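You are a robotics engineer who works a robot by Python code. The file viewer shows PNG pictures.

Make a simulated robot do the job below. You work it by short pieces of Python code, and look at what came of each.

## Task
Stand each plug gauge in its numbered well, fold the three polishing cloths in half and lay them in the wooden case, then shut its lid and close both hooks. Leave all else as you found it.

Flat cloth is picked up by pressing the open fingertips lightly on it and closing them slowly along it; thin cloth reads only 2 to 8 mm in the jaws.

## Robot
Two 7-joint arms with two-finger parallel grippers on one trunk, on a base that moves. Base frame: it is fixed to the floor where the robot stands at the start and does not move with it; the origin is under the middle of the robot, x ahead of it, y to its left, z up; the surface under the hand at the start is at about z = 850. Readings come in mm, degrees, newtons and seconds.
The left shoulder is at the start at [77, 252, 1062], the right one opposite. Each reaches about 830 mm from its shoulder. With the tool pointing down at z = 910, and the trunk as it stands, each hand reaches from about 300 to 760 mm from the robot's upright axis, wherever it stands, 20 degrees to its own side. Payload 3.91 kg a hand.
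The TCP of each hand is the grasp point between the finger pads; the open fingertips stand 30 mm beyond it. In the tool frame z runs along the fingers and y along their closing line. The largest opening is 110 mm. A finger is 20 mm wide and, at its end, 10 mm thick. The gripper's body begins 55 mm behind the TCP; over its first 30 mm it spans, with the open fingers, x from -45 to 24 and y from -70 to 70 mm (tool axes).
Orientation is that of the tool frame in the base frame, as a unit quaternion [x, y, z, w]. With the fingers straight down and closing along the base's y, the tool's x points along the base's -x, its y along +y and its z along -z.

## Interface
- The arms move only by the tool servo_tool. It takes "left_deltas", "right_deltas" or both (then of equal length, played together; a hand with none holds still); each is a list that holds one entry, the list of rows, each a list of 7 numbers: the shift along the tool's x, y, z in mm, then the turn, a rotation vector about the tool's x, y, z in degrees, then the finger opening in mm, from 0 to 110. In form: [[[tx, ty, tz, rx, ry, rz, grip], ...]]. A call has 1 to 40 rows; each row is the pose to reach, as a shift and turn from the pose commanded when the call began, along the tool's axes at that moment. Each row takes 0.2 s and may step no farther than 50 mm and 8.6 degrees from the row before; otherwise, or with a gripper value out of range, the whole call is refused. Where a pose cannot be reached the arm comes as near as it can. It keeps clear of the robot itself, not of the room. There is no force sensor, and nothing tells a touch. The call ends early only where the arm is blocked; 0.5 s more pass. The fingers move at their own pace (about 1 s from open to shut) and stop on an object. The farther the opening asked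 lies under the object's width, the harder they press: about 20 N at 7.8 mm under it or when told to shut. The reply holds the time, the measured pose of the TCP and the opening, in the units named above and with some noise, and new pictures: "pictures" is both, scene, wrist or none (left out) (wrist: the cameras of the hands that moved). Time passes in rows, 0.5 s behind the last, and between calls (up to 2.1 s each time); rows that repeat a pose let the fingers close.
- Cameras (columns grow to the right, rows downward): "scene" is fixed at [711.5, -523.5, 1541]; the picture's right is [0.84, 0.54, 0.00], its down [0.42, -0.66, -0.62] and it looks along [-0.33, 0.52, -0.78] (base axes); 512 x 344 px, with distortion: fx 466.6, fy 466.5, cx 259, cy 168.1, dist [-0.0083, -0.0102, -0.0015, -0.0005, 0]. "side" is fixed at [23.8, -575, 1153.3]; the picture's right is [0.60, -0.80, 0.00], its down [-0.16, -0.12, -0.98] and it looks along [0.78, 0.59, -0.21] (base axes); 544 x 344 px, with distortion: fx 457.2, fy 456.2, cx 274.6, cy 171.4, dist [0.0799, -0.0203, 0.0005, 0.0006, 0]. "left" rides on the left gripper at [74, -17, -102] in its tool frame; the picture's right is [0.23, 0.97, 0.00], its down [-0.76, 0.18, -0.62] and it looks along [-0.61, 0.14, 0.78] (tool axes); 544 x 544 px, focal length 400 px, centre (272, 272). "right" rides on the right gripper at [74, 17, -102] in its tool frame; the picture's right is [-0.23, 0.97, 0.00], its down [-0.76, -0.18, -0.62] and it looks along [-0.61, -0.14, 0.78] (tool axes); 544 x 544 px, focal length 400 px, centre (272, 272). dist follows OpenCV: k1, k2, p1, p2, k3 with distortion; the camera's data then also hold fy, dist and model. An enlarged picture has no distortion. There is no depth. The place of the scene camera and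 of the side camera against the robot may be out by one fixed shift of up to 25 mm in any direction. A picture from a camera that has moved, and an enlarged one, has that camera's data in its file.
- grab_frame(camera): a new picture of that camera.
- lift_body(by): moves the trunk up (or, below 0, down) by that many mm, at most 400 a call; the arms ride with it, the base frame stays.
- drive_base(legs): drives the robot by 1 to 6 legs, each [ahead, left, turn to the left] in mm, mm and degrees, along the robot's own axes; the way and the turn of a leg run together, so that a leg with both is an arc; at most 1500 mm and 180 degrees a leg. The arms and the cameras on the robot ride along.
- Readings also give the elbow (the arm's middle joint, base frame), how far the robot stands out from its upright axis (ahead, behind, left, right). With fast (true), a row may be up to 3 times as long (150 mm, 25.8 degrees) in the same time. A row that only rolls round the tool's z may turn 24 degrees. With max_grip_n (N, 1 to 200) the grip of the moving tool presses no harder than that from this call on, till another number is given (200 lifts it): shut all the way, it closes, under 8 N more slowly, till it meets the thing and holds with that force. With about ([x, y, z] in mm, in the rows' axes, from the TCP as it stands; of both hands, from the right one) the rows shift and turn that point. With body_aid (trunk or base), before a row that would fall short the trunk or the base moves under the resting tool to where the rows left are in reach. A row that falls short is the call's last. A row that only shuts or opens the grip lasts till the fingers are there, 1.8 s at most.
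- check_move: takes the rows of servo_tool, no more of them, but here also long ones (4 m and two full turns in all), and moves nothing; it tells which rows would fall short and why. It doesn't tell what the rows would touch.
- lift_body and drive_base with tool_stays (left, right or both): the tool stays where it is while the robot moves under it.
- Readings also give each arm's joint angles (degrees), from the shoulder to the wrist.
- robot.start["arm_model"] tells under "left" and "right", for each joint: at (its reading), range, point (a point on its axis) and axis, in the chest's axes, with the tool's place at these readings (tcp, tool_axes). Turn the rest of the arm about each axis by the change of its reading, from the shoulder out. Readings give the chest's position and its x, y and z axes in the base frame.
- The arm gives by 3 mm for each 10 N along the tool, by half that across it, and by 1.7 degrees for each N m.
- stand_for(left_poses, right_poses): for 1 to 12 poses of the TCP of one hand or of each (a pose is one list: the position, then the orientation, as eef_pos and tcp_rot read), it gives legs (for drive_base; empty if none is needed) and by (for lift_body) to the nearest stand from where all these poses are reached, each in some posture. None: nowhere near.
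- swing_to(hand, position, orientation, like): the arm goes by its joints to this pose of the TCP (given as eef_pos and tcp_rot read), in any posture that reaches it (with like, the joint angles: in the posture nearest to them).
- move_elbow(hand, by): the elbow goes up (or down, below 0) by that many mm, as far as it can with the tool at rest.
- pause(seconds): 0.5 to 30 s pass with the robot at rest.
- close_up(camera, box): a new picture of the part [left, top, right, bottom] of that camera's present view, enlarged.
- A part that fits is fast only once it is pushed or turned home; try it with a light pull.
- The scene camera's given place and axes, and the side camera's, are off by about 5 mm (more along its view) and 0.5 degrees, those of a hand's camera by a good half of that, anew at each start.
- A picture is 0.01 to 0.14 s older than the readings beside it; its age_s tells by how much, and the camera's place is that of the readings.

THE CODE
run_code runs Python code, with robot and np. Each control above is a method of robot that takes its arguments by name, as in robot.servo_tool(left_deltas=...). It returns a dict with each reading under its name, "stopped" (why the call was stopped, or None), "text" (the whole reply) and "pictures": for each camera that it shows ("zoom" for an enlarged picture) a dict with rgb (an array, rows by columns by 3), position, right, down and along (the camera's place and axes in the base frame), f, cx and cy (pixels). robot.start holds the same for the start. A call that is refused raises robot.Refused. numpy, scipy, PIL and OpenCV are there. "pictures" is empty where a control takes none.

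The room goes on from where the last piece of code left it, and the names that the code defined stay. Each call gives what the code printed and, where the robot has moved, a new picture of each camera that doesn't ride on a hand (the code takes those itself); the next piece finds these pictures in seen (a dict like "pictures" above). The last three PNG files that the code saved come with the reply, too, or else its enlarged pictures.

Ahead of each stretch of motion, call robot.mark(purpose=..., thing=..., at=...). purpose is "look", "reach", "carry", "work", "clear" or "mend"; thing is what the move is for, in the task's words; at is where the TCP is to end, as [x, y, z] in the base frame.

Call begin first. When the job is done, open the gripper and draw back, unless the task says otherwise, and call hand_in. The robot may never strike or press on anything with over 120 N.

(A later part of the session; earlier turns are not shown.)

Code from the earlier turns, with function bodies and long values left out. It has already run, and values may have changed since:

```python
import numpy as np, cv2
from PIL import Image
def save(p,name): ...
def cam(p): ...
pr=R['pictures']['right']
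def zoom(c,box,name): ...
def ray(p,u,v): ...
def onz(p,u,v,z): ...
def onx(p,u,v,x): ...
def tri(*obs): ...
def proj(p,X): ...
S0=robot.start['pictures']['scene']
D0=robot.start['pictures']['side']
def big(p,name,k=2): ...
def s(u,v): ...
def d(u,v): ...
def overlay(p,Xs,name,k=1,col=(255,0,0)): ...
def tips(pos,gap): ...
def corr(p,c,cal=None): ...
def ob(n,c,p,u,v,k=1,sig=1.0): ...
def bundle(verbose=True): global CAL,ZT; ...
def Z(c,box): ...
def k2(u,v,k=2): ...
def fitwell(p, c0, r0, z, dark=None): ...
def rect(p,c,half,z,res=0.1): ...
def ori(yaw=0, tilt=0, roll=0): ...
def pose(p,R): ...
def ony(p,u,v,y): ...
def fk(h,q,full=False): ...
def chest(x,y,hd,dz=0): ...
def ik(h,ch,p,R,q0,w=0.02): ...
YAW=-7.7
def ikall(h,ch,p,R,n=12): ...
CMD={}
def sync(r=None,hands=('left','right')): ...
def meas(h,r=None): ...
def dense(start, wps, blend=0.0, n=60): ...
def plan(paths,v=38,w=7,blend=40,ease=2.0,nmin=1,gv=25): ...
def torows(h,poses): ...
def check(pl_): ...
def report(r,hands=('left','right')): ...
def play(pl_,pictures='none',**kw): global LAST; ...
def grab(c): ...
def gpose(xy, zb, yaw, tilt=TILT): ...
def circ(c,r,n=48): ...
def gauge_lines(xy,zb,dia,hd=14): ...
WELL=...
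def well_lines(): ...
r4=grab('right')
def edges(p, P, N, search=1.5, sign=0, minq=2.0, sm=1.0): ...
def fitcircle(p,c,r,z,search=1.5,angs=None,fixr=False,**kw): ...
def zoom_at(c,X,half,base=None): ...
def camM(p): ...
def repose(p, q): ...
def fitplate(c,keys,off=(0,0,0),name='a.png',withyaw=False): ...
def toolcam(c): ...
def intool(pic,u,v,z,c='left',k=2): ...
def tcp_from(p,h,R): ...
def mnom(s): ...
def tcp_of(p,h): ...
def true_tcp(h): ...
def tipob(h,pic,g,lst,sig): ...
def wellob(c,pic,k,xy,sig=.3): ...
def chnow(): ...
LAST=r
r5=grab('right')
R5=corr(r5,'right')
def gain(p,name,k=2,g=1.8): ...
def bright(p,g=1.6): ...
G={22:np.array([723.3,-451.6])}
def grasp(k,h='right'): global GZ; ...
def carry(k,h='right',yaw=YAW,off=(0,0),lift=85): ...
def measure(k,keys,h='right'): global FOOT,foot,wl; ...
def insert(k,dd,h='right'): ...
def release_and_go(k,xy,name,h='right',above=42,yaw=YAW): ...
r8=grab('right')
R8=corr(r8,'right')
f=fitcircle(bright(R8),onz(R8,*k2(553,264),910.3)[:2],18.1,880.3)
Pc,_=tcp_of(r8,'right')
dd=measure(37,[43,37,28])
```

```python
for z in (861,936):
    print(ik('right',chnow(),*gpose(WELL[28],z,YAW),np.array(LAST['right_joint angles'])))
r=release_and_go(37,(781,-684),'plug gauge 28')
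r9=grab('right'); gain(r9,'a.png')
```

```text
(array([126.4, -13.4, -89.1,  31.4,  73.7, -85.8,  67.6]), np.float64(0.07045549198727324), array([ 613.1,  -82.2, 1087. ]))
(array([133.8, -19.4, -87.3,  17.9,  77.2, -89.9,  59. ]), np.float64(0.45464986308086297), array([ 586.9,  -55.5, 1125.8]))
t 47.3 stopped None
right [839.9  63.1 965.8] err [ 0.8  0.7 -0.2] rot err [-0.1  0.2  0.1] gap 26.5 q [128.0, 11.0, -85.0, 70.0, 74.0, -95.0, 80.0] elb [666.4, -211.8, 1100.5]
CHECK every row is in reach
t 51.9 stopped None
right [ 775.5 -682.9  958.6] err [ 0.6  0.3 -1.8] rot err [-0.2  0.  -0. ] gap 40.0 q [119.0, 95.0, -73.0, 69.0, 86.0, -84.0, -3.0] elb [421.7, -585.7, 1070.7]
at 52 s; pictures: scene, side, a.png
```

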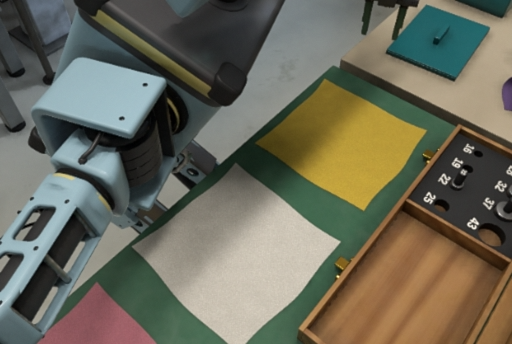

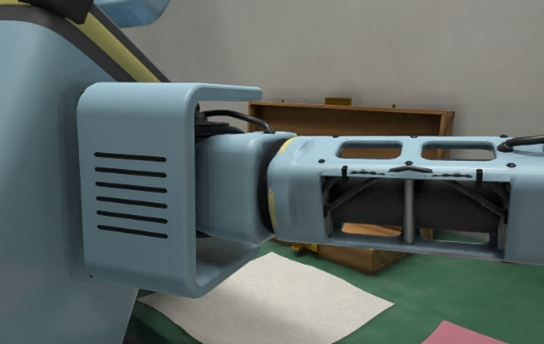

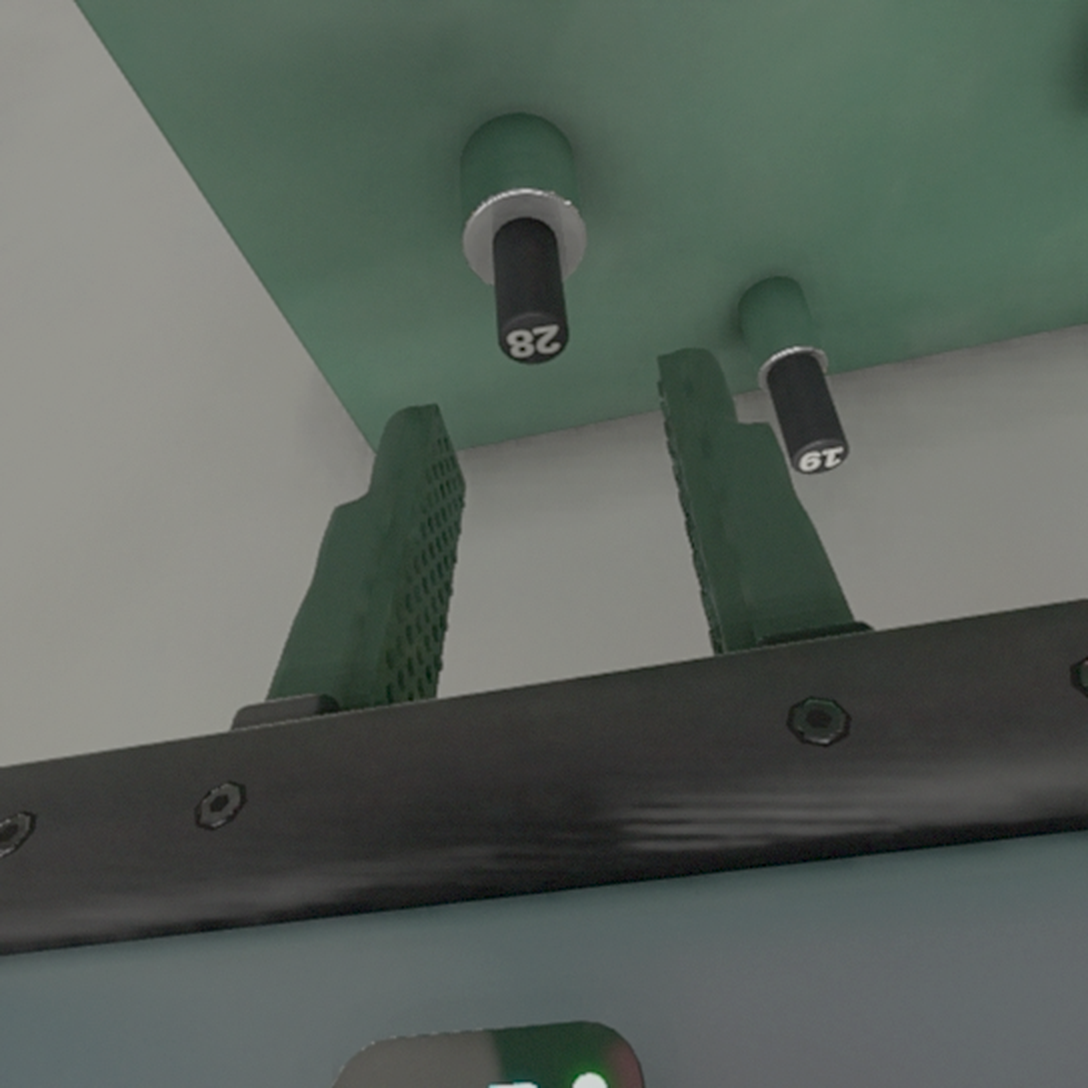

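```python
def locate(k,pic,uv):
    Rr=corr(pic,'right'); a=onz(Rr,*k2(*uv),910.3)[:2]
    f=fitcircle(bright(Rr),a,k/2-.4,880.3,fixr=True); Pc,_=tcp_of(pic,'right')
    G[k]=(a+f[0][:2])/2-0.7*(Pc-CMD['right'][0])[:2]; print(k,a,f[:2],Pc-CMD['right'][0],'->',G[k])
R9=corr(r9,'right'); print('wall',onz(R9,*k2(465,448),851),onz(R9,*k2(1080,326),851),'19',onz(R9,*k2(821,457),910.3))
locate(28,r9,(533,339))
grasp(28)
r=carry(28,yaw=12,off=(-1,-.5),lift=82); dd=measure(28,[43,28,16,19])
```

```text
wall [ 875.  -742.1  851. ] [ 903.7 -541.2  851. ] 19 [ 850.  -632.9  910.3]
28 [ 782.4 -685.3] (array([ 782.7, -685.2,   13.6]), 42) [ 0.8  1.2 -1.3] -> [ 782.  -686.1]
t 53.9 stopped None
right [ 778.  -684.8  918.5] err [2.1 0.4 0.1] rot err [-0.3  0.1 -0. ] gap 14.5 q [115.0, 96.0, -77.0, 70.0, 90.0, -76.0, -3.0] elb [419.9, -588.7, 1067.6]
tcp by cam [ 777.3 -684.9  918.3] GZ 67.41779273838597
CHECK every row is in reach
t 59.3 stopped None
right [858.2 156.7 960.2] err [1.3 0.4 0.4] rot err [-0.   0.1  0.1] gap 14.5 q [126.0, -7.0, -78.0, 42.0, 68.0, -88.0, 50.0] elb [631.3, -116.3, 1084.6]
28 [-0.74, 0.76, 0.11] 58
plate offset [-1.58, 0.69, 1.12] med res 0.05
n 52 foot in tool [18.1  0.2 65.1] foot [863.3 157.5 893.4] well [862.3 158.7 881.5] d [-0.99, 1.23, -11.89]
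at 59 s; pictures: scene, side, a.png, b.png
```

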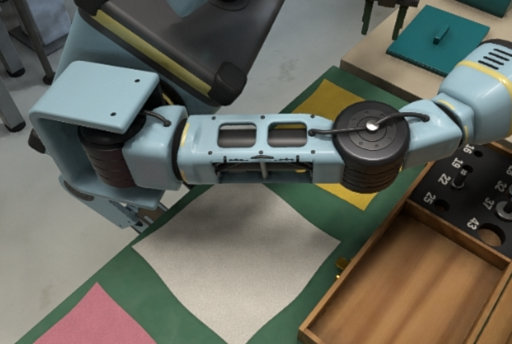

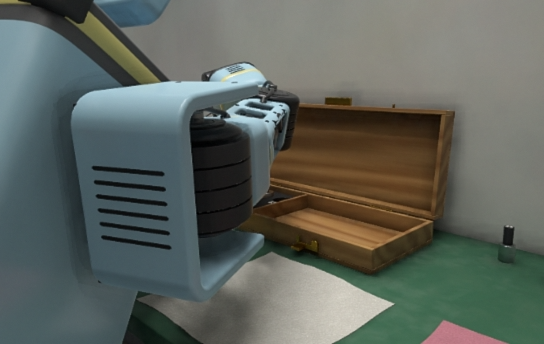

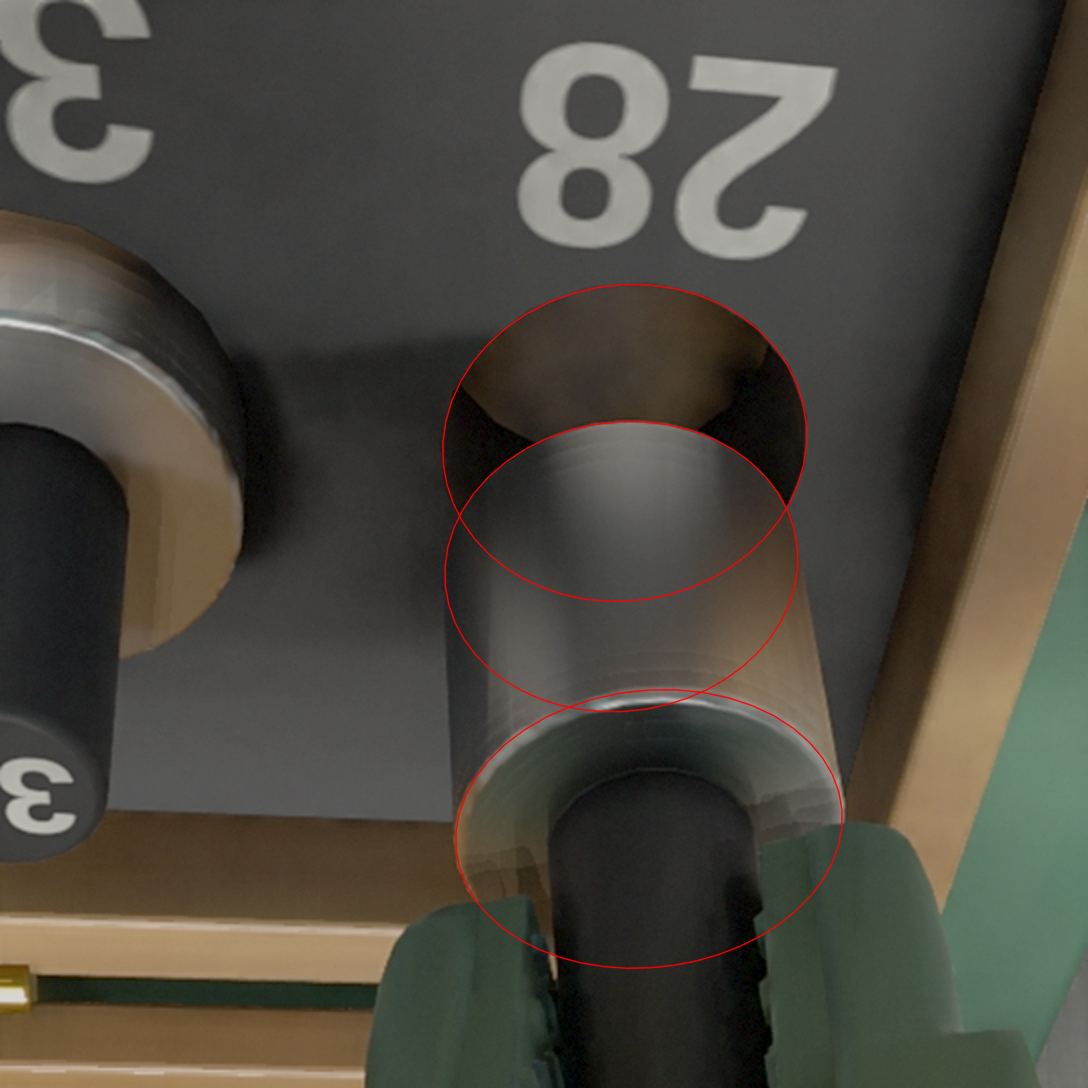

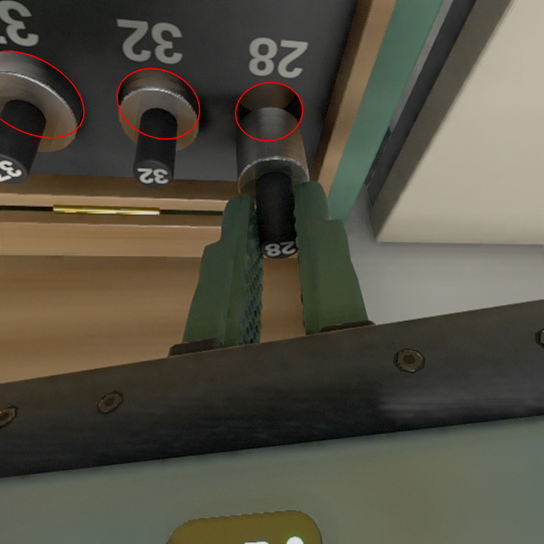

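```python
ok=insert(28,np.array([-0.4,1.25,-12.5]))
gain(Z('right',[154,70,354,270]),'a.png',1)
```

```text
t 60.7 stopped None
right [857.6 157.7 941.8] err [1.1 0.2 0.5] rot err [-0.   0.1  0.1] gap 14.5 q [124.0, -6.0, -79.0, 44.0, 67.0, -87.0, 52.0] elb [636.8, -120.1, 1075.4]
lag -1.3 shift px [0 0] score 0.97
t 61.7 stopped None
right [856.8 157.6 928.3] err [ 0.3  0.1 -0. ] rot err [-0.   0.1  0.1] gap 14.5 q [123.0, -6.0, -79.0, 45.0, 67.0, -86.0, 52.0] elb [635.5, -119.4, 1066.6]
at 62 s; pictures: scene, side, a.png
```

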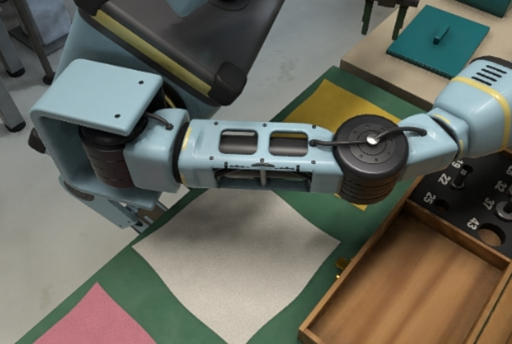

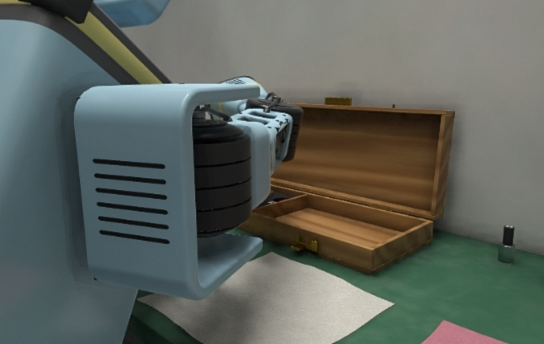

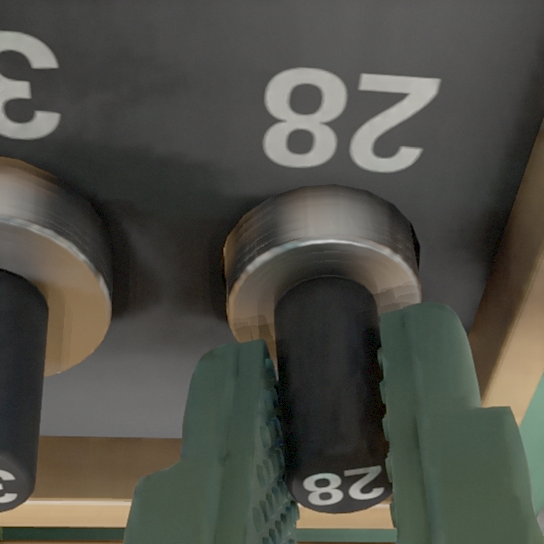

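```python
r=release_and_go(28,(800.5,-535.5),'plug gauge 43')
r10=grab('right'); gain(r10,'a.png')
```

```text
t 63.2 stopped None
right [851.7 157.5 963. ] err [-0.8 -0.  -1.3] rot err [-0.   0.1  0.1] gap 27.4 q [127.0, -6.0, -79.0, 45.0, 70.0, -88.0, 52.0] elb [633.2, -120.5, 1091.3]
CHECK every row is in reach
t 67.3 stopped None
right [ 794.  -535.9  960. ] err [-0.4 -1.2 -0.4] rot err [ 0.2 -0.2  0. ] gap 40.1 q [111.0, 93.0, -66.0, 94.0, 84.0, -84.0, 24.0] elb [436.3, -585.9, 1066.7]
at 67 s; pictures: scene, side, a.png
```

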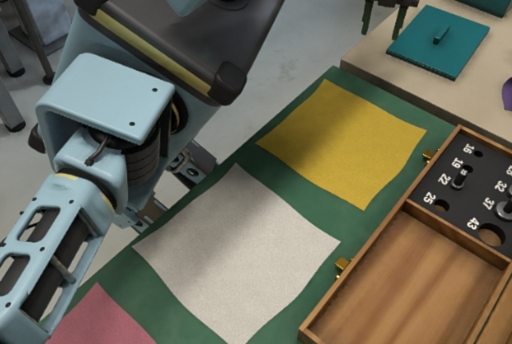

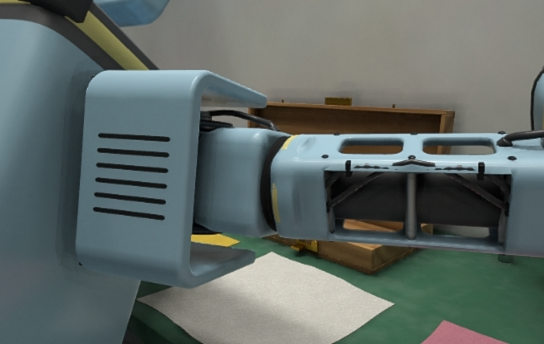

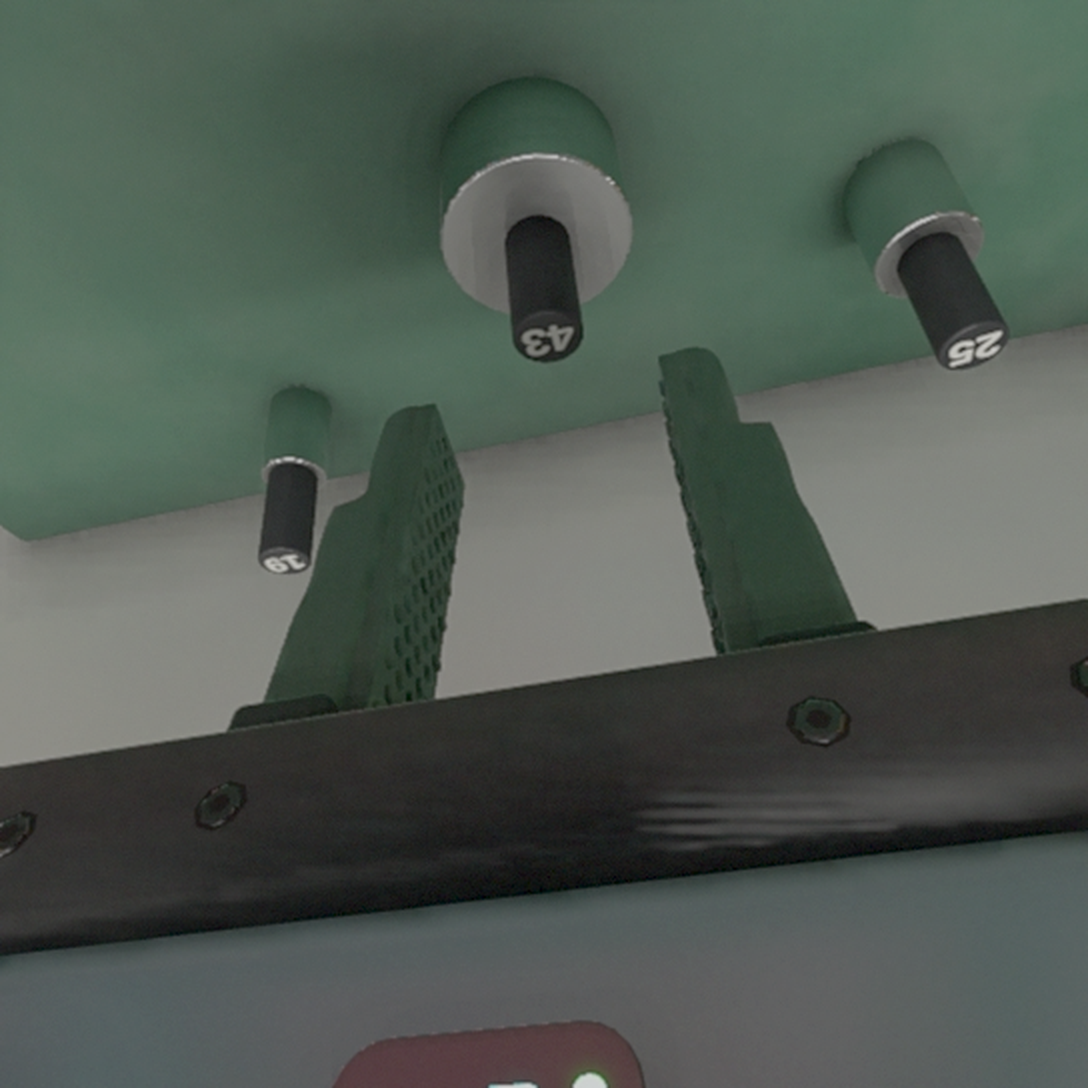

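```python
R10=corr(r10,'right'); print('25',onz(R10,*k2(974,346),910.3),'19',onz(R10,*k2(285,562),910.3))
locate(43,r10,(547,336))
grasp(43)
r=carry(43,off=(-1,0)); dd=measure(43,[43])
```

```text
25 [ 840.5 -451.3  910.3] 19 [ 848.4 -631.5  910.3]
43 [ 799.3 -535. ] (array([ 800. , -535.1,   21.1]), 49) [-2.3 -0.1 -1.2] -> [ 801.3 -535. ]
t 69.3 stopped None
right [ 794.9 -535.2  917.8] err [-0.3 -1.  -0.6] rot err [ 0.1 -0.2  0. ] gap 14.6 q [106.0, 94.0, -69.0, 95.0, 83.0, -77.0, 25.0] elb [425.8, -588.0, 1067.5]
tcp by cam [ 796.3 -534.5  917.8] GZ 67.10145006451864
CHECK every row is in reach
t 73.4 stopped None
right [837.1   9.6 958.3] err [ 0.1  0.1 -1.5] rot err [ 0.2 -0.2  0. ] gap 14.6 q [126.0, 20.0, -82.0, 81.0, 72.0, -96.0, 81.0] elb [665.8, -270.8, 1085.8]
43 [-2.72, -0.2, -0.15] 50
plate offset [-2.05, -0.39, -0.92] med res 0.06
n 53 foot in tool [17.4  0.1 65.1] foot [842.    9.6 891.4] well [842.1   8.2 879.5] d [0.11, -1.33, -11.95]
at 73 s; pictures: scene, side, a.png, b.png
```

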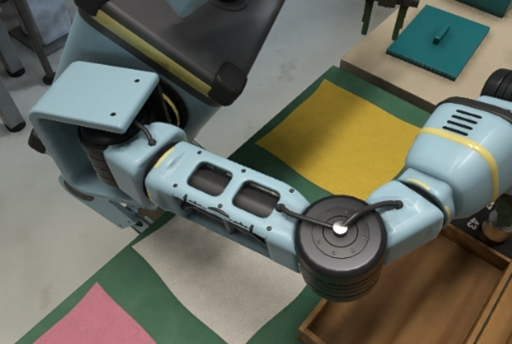

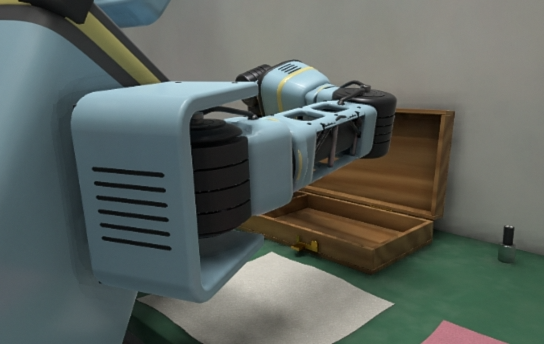

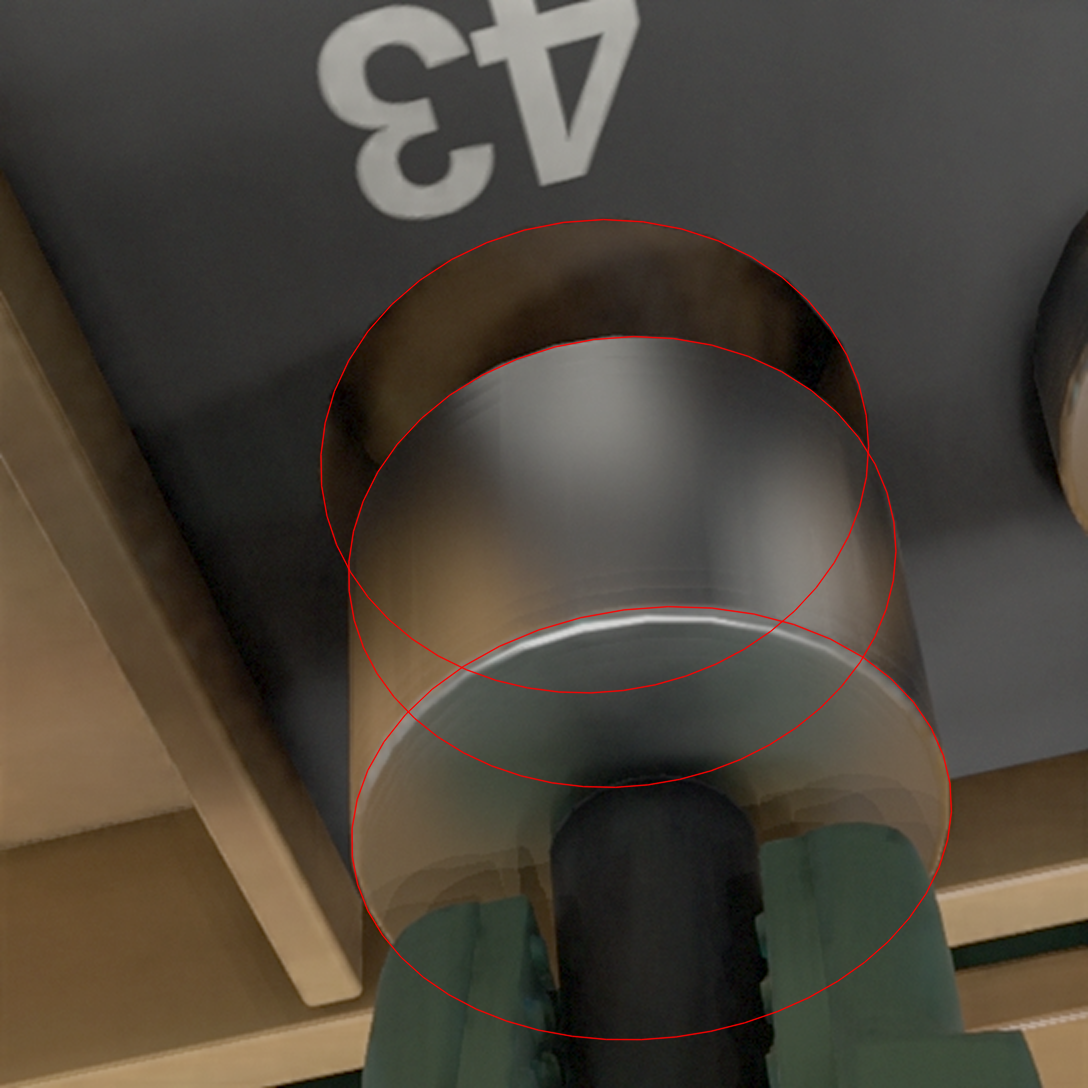

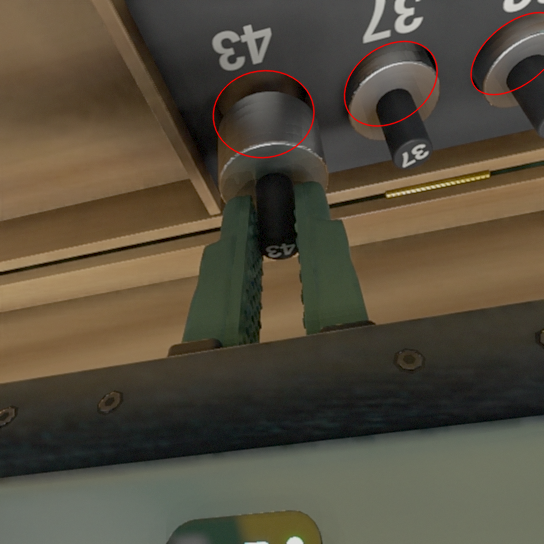

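```python
ok=insert(43,np.array([0.0,-1.0,-12.0]))
gain(Z('right',[154,70,354,270]),'a.png',1)
```

```text
t 74.7 stopped None
right [837.8   8.6 942.6] err [0.8 0.1 0.8] rot err [ 0.2  0.2 -0.1] gap 14.6 q [125.0, 21.0, -83.0, 82.0, 71.0, -95.0, 81.0] elb [669.5, -273.2, 1078.5]
lag 0.4 shift px [0 0] score 0.93
t 75.8 stopped None
right [837.9   9.4 928.6] err [ 0.9  0.9 -0.2] rot err [ 0.1 -0.1  0. ] gap 14.6 q [124.0, 21.0, -83.0, 82.0, 70.0, -94.0, 82.0] elb [673.1, -271.3, 1067.4]
at 76 s; pictures: scene, side, a.png
```

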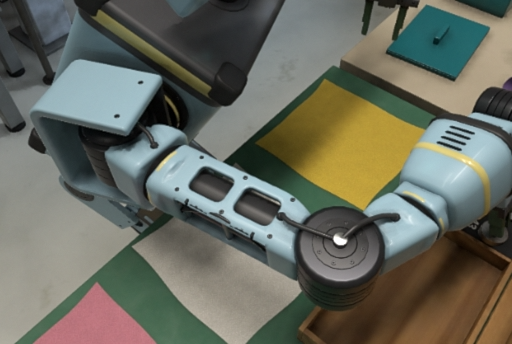

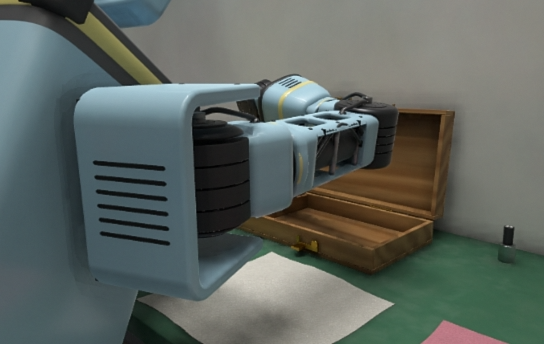

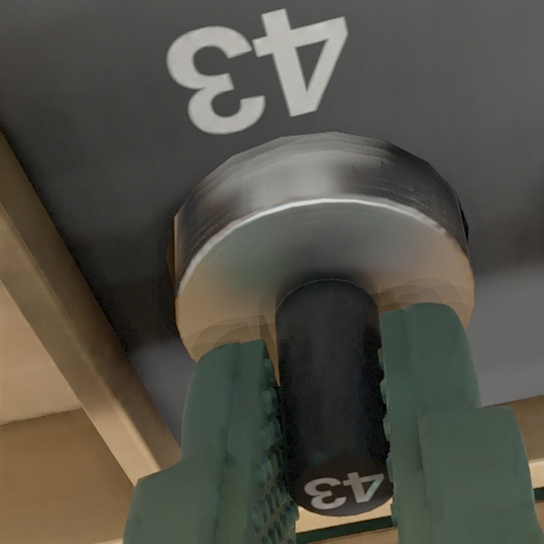

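```python
r=release_and_go(43,(848.5,-632),'plug gauge 19')
r11=grab('right'); gain(r11,'a.png')
```

```text
t 77.3 stopped None
right [831.8   8.5 964.2] err [-1.2  0.  -0.6] rot err [0.2 0.  0. ] gap 26.3 q [127.0, 21.0, -82.0, 82.0, 73.0, -97.0, 81.0] elb [667.3, -270.2, 1090.3]
CHECK every row is in reach
t 81.4 stopped None
right [ 843.2 -631.6  959.9] err [ 0.8 -0.4 -0.5] rot err [-0.2 -0.2  0.2] gap 39.7 q [116.0, 83.0, -68.0, 64.0, 81.0, -84.0, 2.0] elb [485.7, -567.5, 1068.0]
at 81 s; pictures: scene, side, a.png
```

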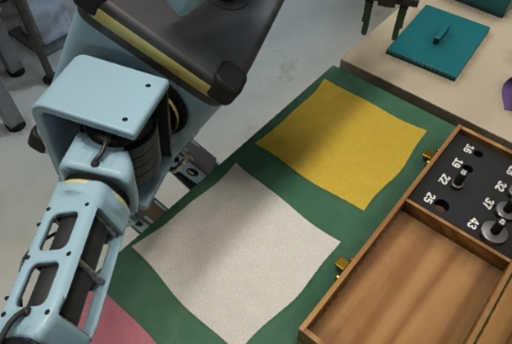

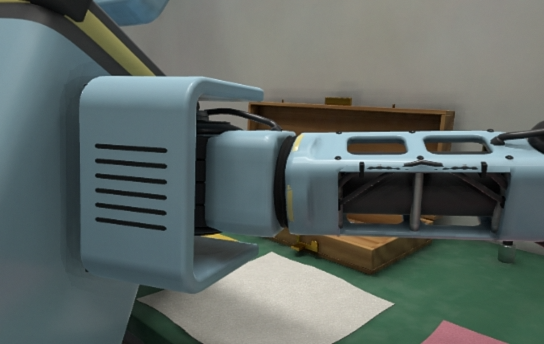

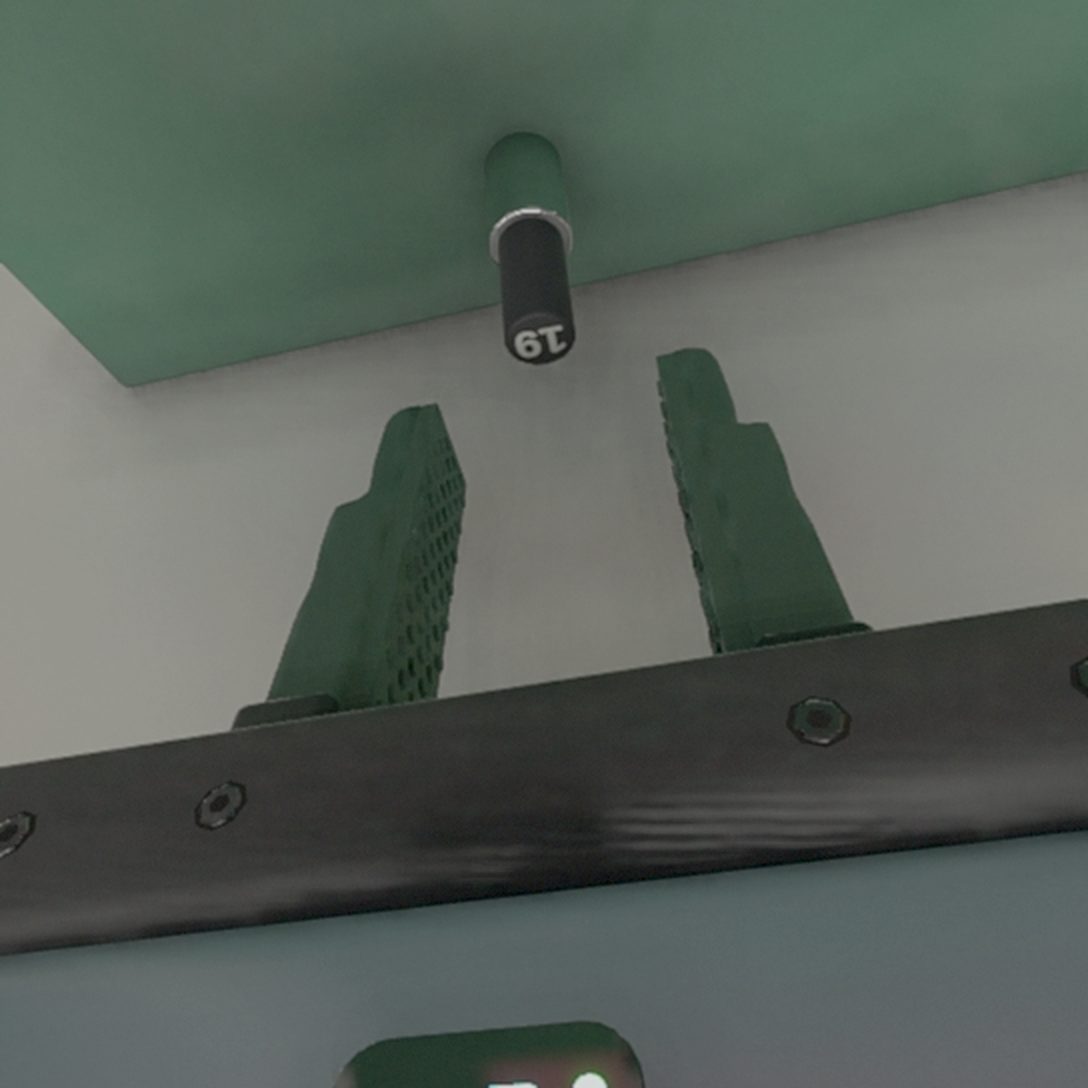

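```python
locate(19,r11,(539,339))
grasp(19)
r=carry(19,off=(-.5,0)); dd=measure(19,[25,19,16])
```

```text
19 [ 851.1 -632.9] (array([ 852.1, -634.8,    9.1]), 23) [ 0.9  0.5 -0.9] -> [ 851.  -634.2]
t 83.4 stopped None
right [ 844.8 -633.6  918. ] err [-0.1 -0.2 -0.4] rot err [-0.2 -0.1  0.2] gap 14.4 q [111.0, 84.0, -70.0, 65.0, 84.0, -77.0, 2.0] elb [482.1, -567.5, 1059.2]
tcp by cam [ 845.1 -633.   917.2] GZ 67.00140669828659
CHECK every row is in reach
t 88.4 stopped None
right [763.6 123.5 960.6] err [ 1.8 -1.4  0.8] rot err [ 0.1 -0.1  0. ] gap 14.4 q [130.0, 4.0, -87.0, 75.0, 76.0, -97.0, 92.0] elb [652.3, -166.7, 1102.8]
25 [-0.65, 0.63, -0.06] 90
19 [-0.74, -0.27, 0.07] 72
16 [-0.92, -0.71, 0.1] 90
plate offset [0.05, -0.43, -1.18] med res 0.09
n 50 foot in tool [17.8  0.4 64.8] foot [769.2 123.1 893.2] well [768.5 123.7 879.2] d [-0.72, 0.52, -13.99]
at 88 s; pictures: scene, side, a.png, b.png
```

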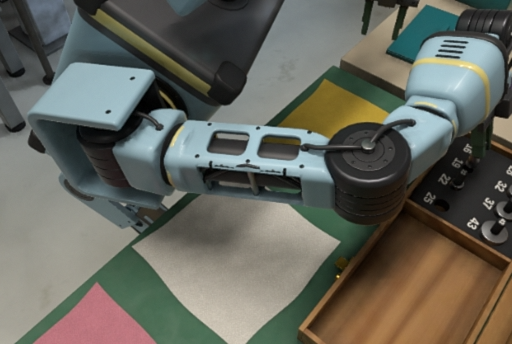

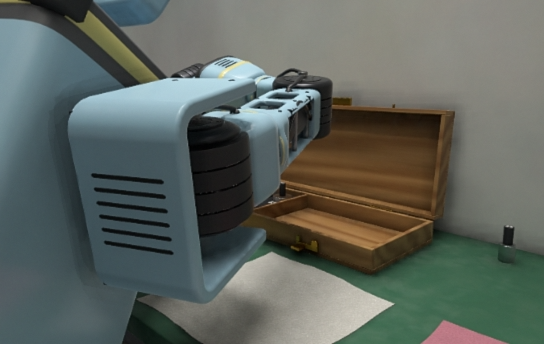

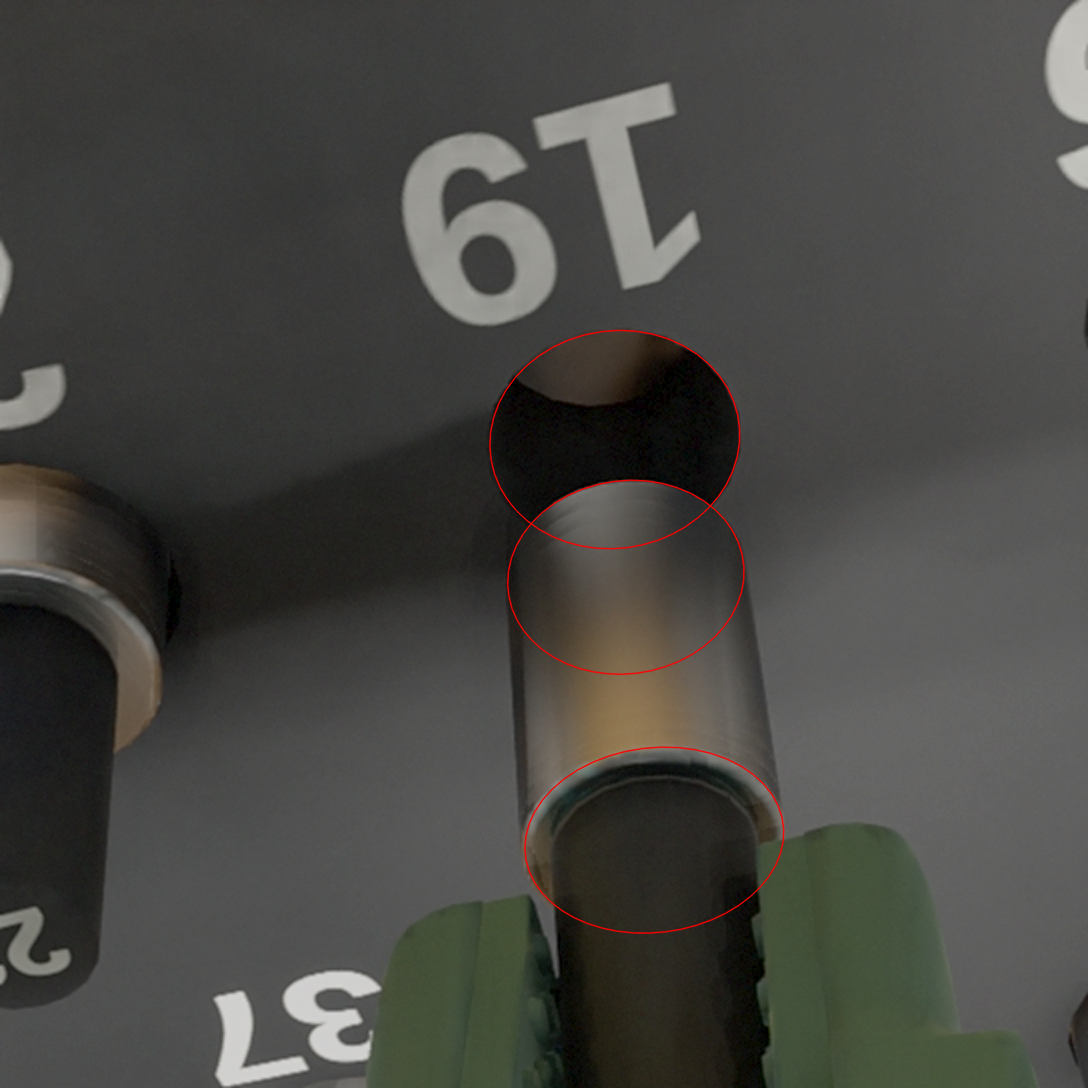

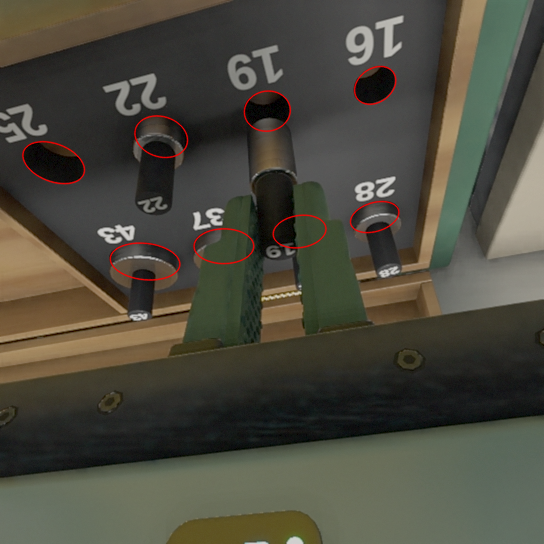

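```python
ok=insert(19,np.array([-0.7,0.7,-13.7]))
gain(Z('right',[154,70,354,270]),'a.png',1)
```

```text
t 89.8 stopped None
right [762.5 126.1 939.9] err [ 1.4  0.5 -0.2] rot err [-0.  0.  0.] gap 14.4 q [128.0, 3.0, -88.0, 76.0, 75.0, -96.0, 93.0] elb [656.2, -172.0, 1093.2]
lag 0.3 shift px [0 0] score 0.96
t 90.7 stopped None
right [760.7 125.3 926.8] err [-0.4 -0.3 -0.3] rot err [0.1 0.  0. ] gap 14.4 q [127.0, 4.0, -88.0, 76.0, 74.0, -95.0, 94.0] elb [657.4, -171.7, 1087.0]
at 91 s; pictures: scene, side, a.png
```

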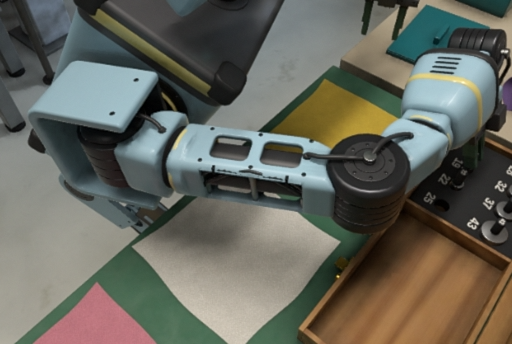

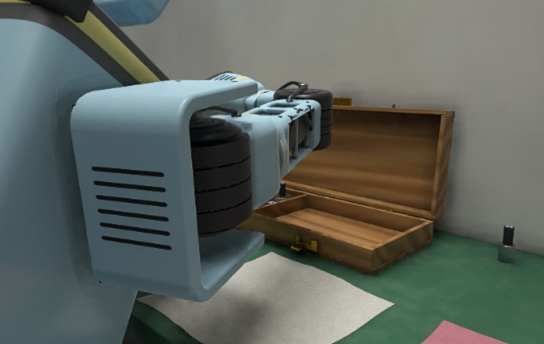

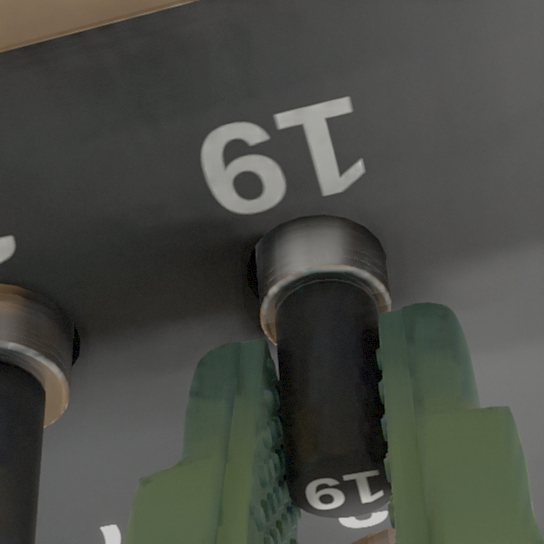

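```python
def ortho(p,x0,x1,y0,y1,z,res=1.0,mask=None):
    xs=np.arange(x1,x0,-res); ys=np.arange(y1,y0,-res)
    X,Y=np.meshgrid(xs,ys,indexing='ij'); P=np.stack([X,Y,np.full_like(X,z)],-1).reshape(-1,3)
    uv=proj(p,P).T.reshape(*X.shape,2).astype(np.float32)
    front=(((P-p['position'])@p['along'])>10).reshape(X.shape)
    H,W=p['rgb'].shape[:2]
    m=np.ones((H,W),np.uint8) if mask is None else mask
    im=cv2.remap(p['rgb'],uv[...,0],uv[...,1],cv2.INTER_LINEAR); mm=cv2.remap(m,uv[...,0],uv[...,1],cv2.INTER_NEAREST)*front
    return im,mm.astype(bool)
def rmask(gap):
    m=np.ones((544,544),np.uint8); cv2.fillPoly(m,[np.array([(0,380),(544,296),(544,544),(0,544)])],0)
    if gap>100: polys=[[(5,375),(66,272),(110,220),(134,218),(154,258),(110,368)],[(427,155),(455,150),(510,185),(544,218),(544,300),(490,308),(427,207)]]
    else: polys=[[(115,360),(166,252),(195,202),(220,200),(234,242),(220,352)],[(327,176),(356,172),(388,210),(435,315),(356,328)]]
    cv2.fillPoly(m,[np.array(q) for q in polys],0); return m
box=(270,960,-780,320)
mos=None
for p,m in [(corr(S0,'scene'),None),(corr(grab('scene'),'scene'),None),(corr(r4,'right'),rmask(110)),(corr(r5,'right'),rmask(110)),(corr(r8,'right'),rmask(40)),(corr(pr,'right'),rmask(110))][::-1]:
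    im,mm=ortho(bright(p,1.3),*box,851,mask=m)
    if mos is None: mos=np.zeros_like(im); got=np.zeros(mm.shape,bool)
    mos[mm&~got]=im[mm&~got]; got|=mm
Image.fromarray(mos).save('a.png')
Image.fromarray(ortho(corr(D0,'side'),*box,851)[0]).save('b.png')
```

```text
at 91 s; pictures: a.png, b.png
```

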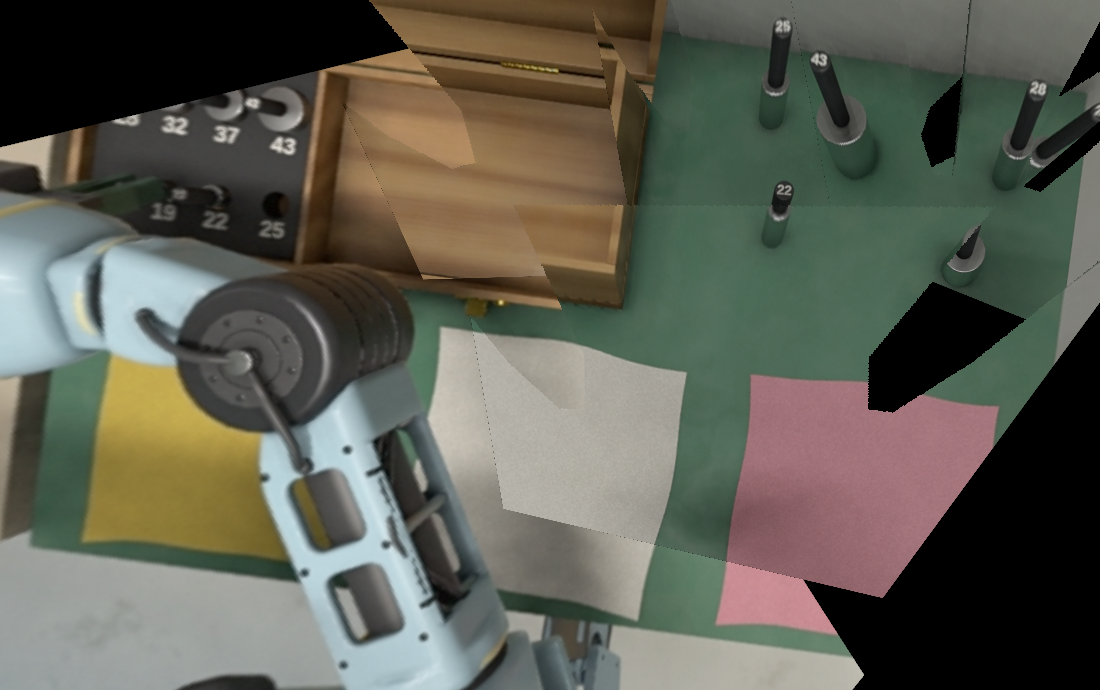

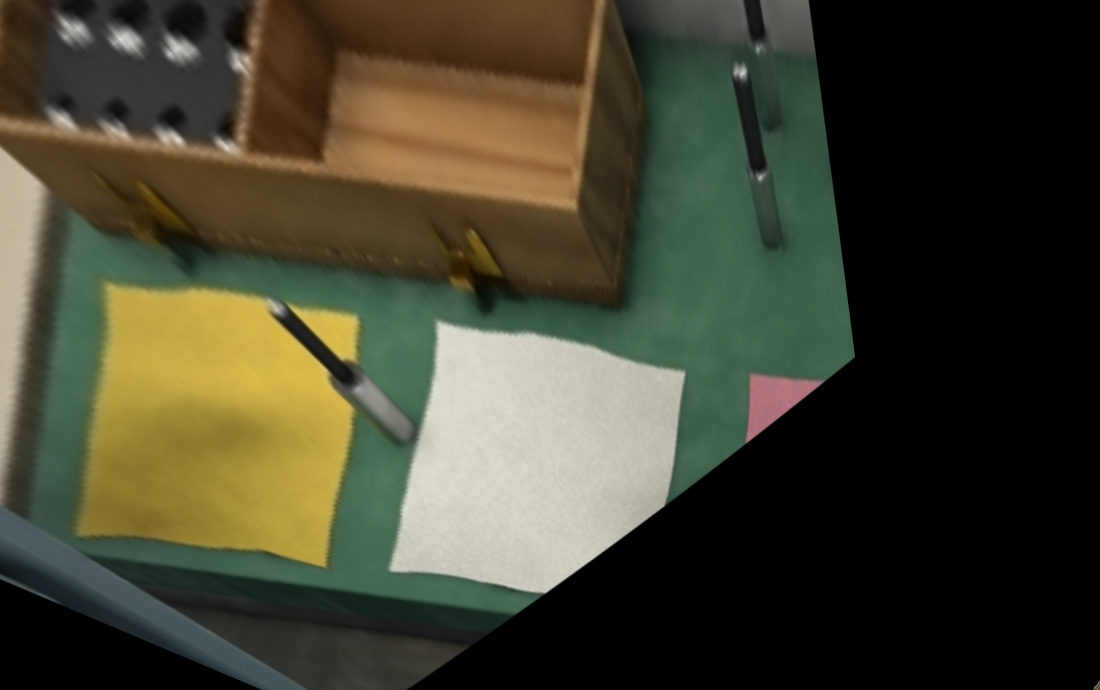

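```python
p,R,_=CMD['right']; h='right'
robot.mark(purpose='clear',thing='plug gauge 19',at=(p+[0,0,45]).tolist())
play({h:[[p,R,27],[p,R,27],[p+[-1,0,12],R,27],[p+[-4,0,36],R,27]]})
p2=np.array([590,-600,1010.]); R2=ori(-25,5)
robot.mark(purpose='look',thing='plug gauge 16',at=p2.tolist())
pl_=plan({h:[(p+[-10,-30,70],R,30),(p2,R2,40)]},v=44,blend=45); c=check(pl_)
assert 'every row' in c['text']
r=play(pl_); r12=grab('right'); gain(r12,'a.png')
```

```text
t 92.2 stopped None
right [756.6 125.4 963.5] err [-0.5 -0.2  0.4] rot err [0.1 0.  0. ] gap 27.2 q [130.0, 3.0, -87.0, 76.0, 77.0, -97.0, 93.0] elb [654.0, -170.1, 1110.5]
CHECK every row is in reach
t 96.8 stopped None
right [ 590.4 -598.1 1008.6] err [ 0.4  1.9 -1.4] rot err [ 0.2 -0.2  0.2] gap 39.7 q [107.0, 121.0, -59.0, 107.0, 101.0, -100.0, 30.0] elb [278.3, -589.1, 1115.6]
at 97 s; pictures: scene, side, a.png
```

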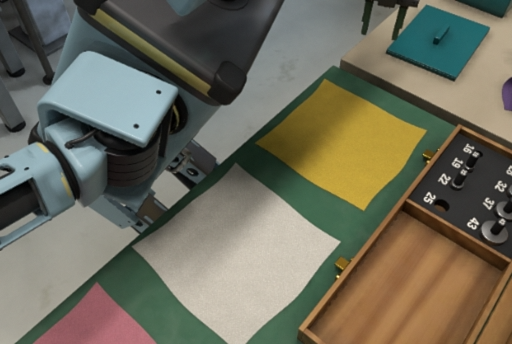

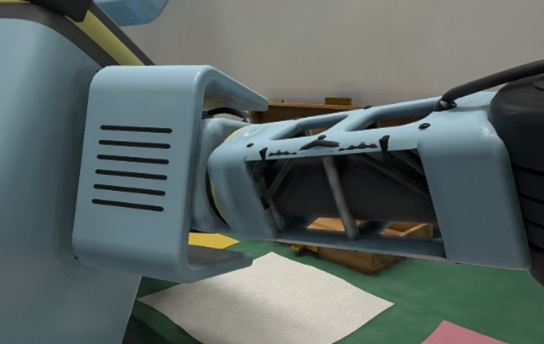

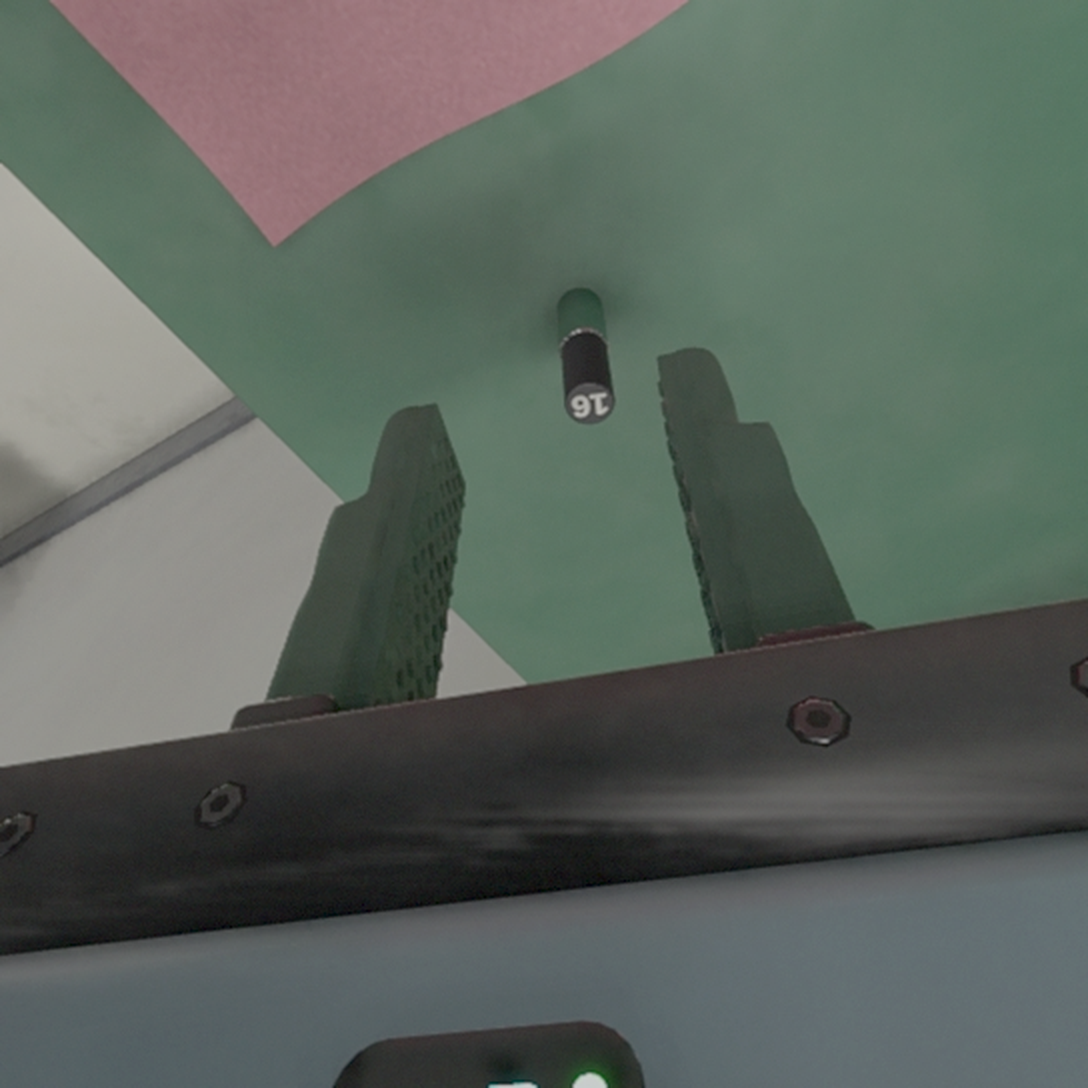

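```python
R12=corr(r12,'right'); a=onz(R12,*k2(590,403),910.3); print(a,'Pfr',onz(R12,*k2(274,247),852.4), tcp_of(r12,'right')[0]-CMD['right'][0])
G[16]=a[:2]-0.7*(tcp_of(r12,'right')[0]-CMD['right'][0])[:2]; print(G[16])
robot.mark(purpose='reach',thing='plug gauge 16',at=gpose(G[16],851,YAW)[0].tolist())
p,R=gpose(G[16],851,YAW)
pl_=plan({'right':[(p+[0,0,45],R,38),(p,R,26)]},v=20,w=5,gv=10,blend=20); pl_['right']+=[[p,R,0],[p,R,0]]
c=check(pl_); assert 'every row' in c['text']
r=play(pl_); P,Rt=true_tcp('right'); GZ=(P[2]+r['right_eef_pos'][2]+2*p[2])/4-851; print(P,GZ)
gain(Z('right',[154,70,354,270]),'c.png',1)
```

```text
[ 631.3 -614.7  910.3] Pfr [ 553.4 -678.5  852.4] [-0.2  1.5 -1.7]
[ 631.4 -615.8]
CHECK every row is in reach
t 99.6 stopped None
right [ 625.9 -614.2  917.8] err [ 0.6  0.7 -0.6] rot err [-0.1 -0.1  0.2] gap 14.2 q [115.0, 125.0, -81.0, 111.0, 92.0, -71.0, 10.0] elb [254.5, -587.4, 1088.1]
[ 625.4 -615.3  917.1] 66.92926334589788
at 100 s; pictures: scene, side, c.png
```

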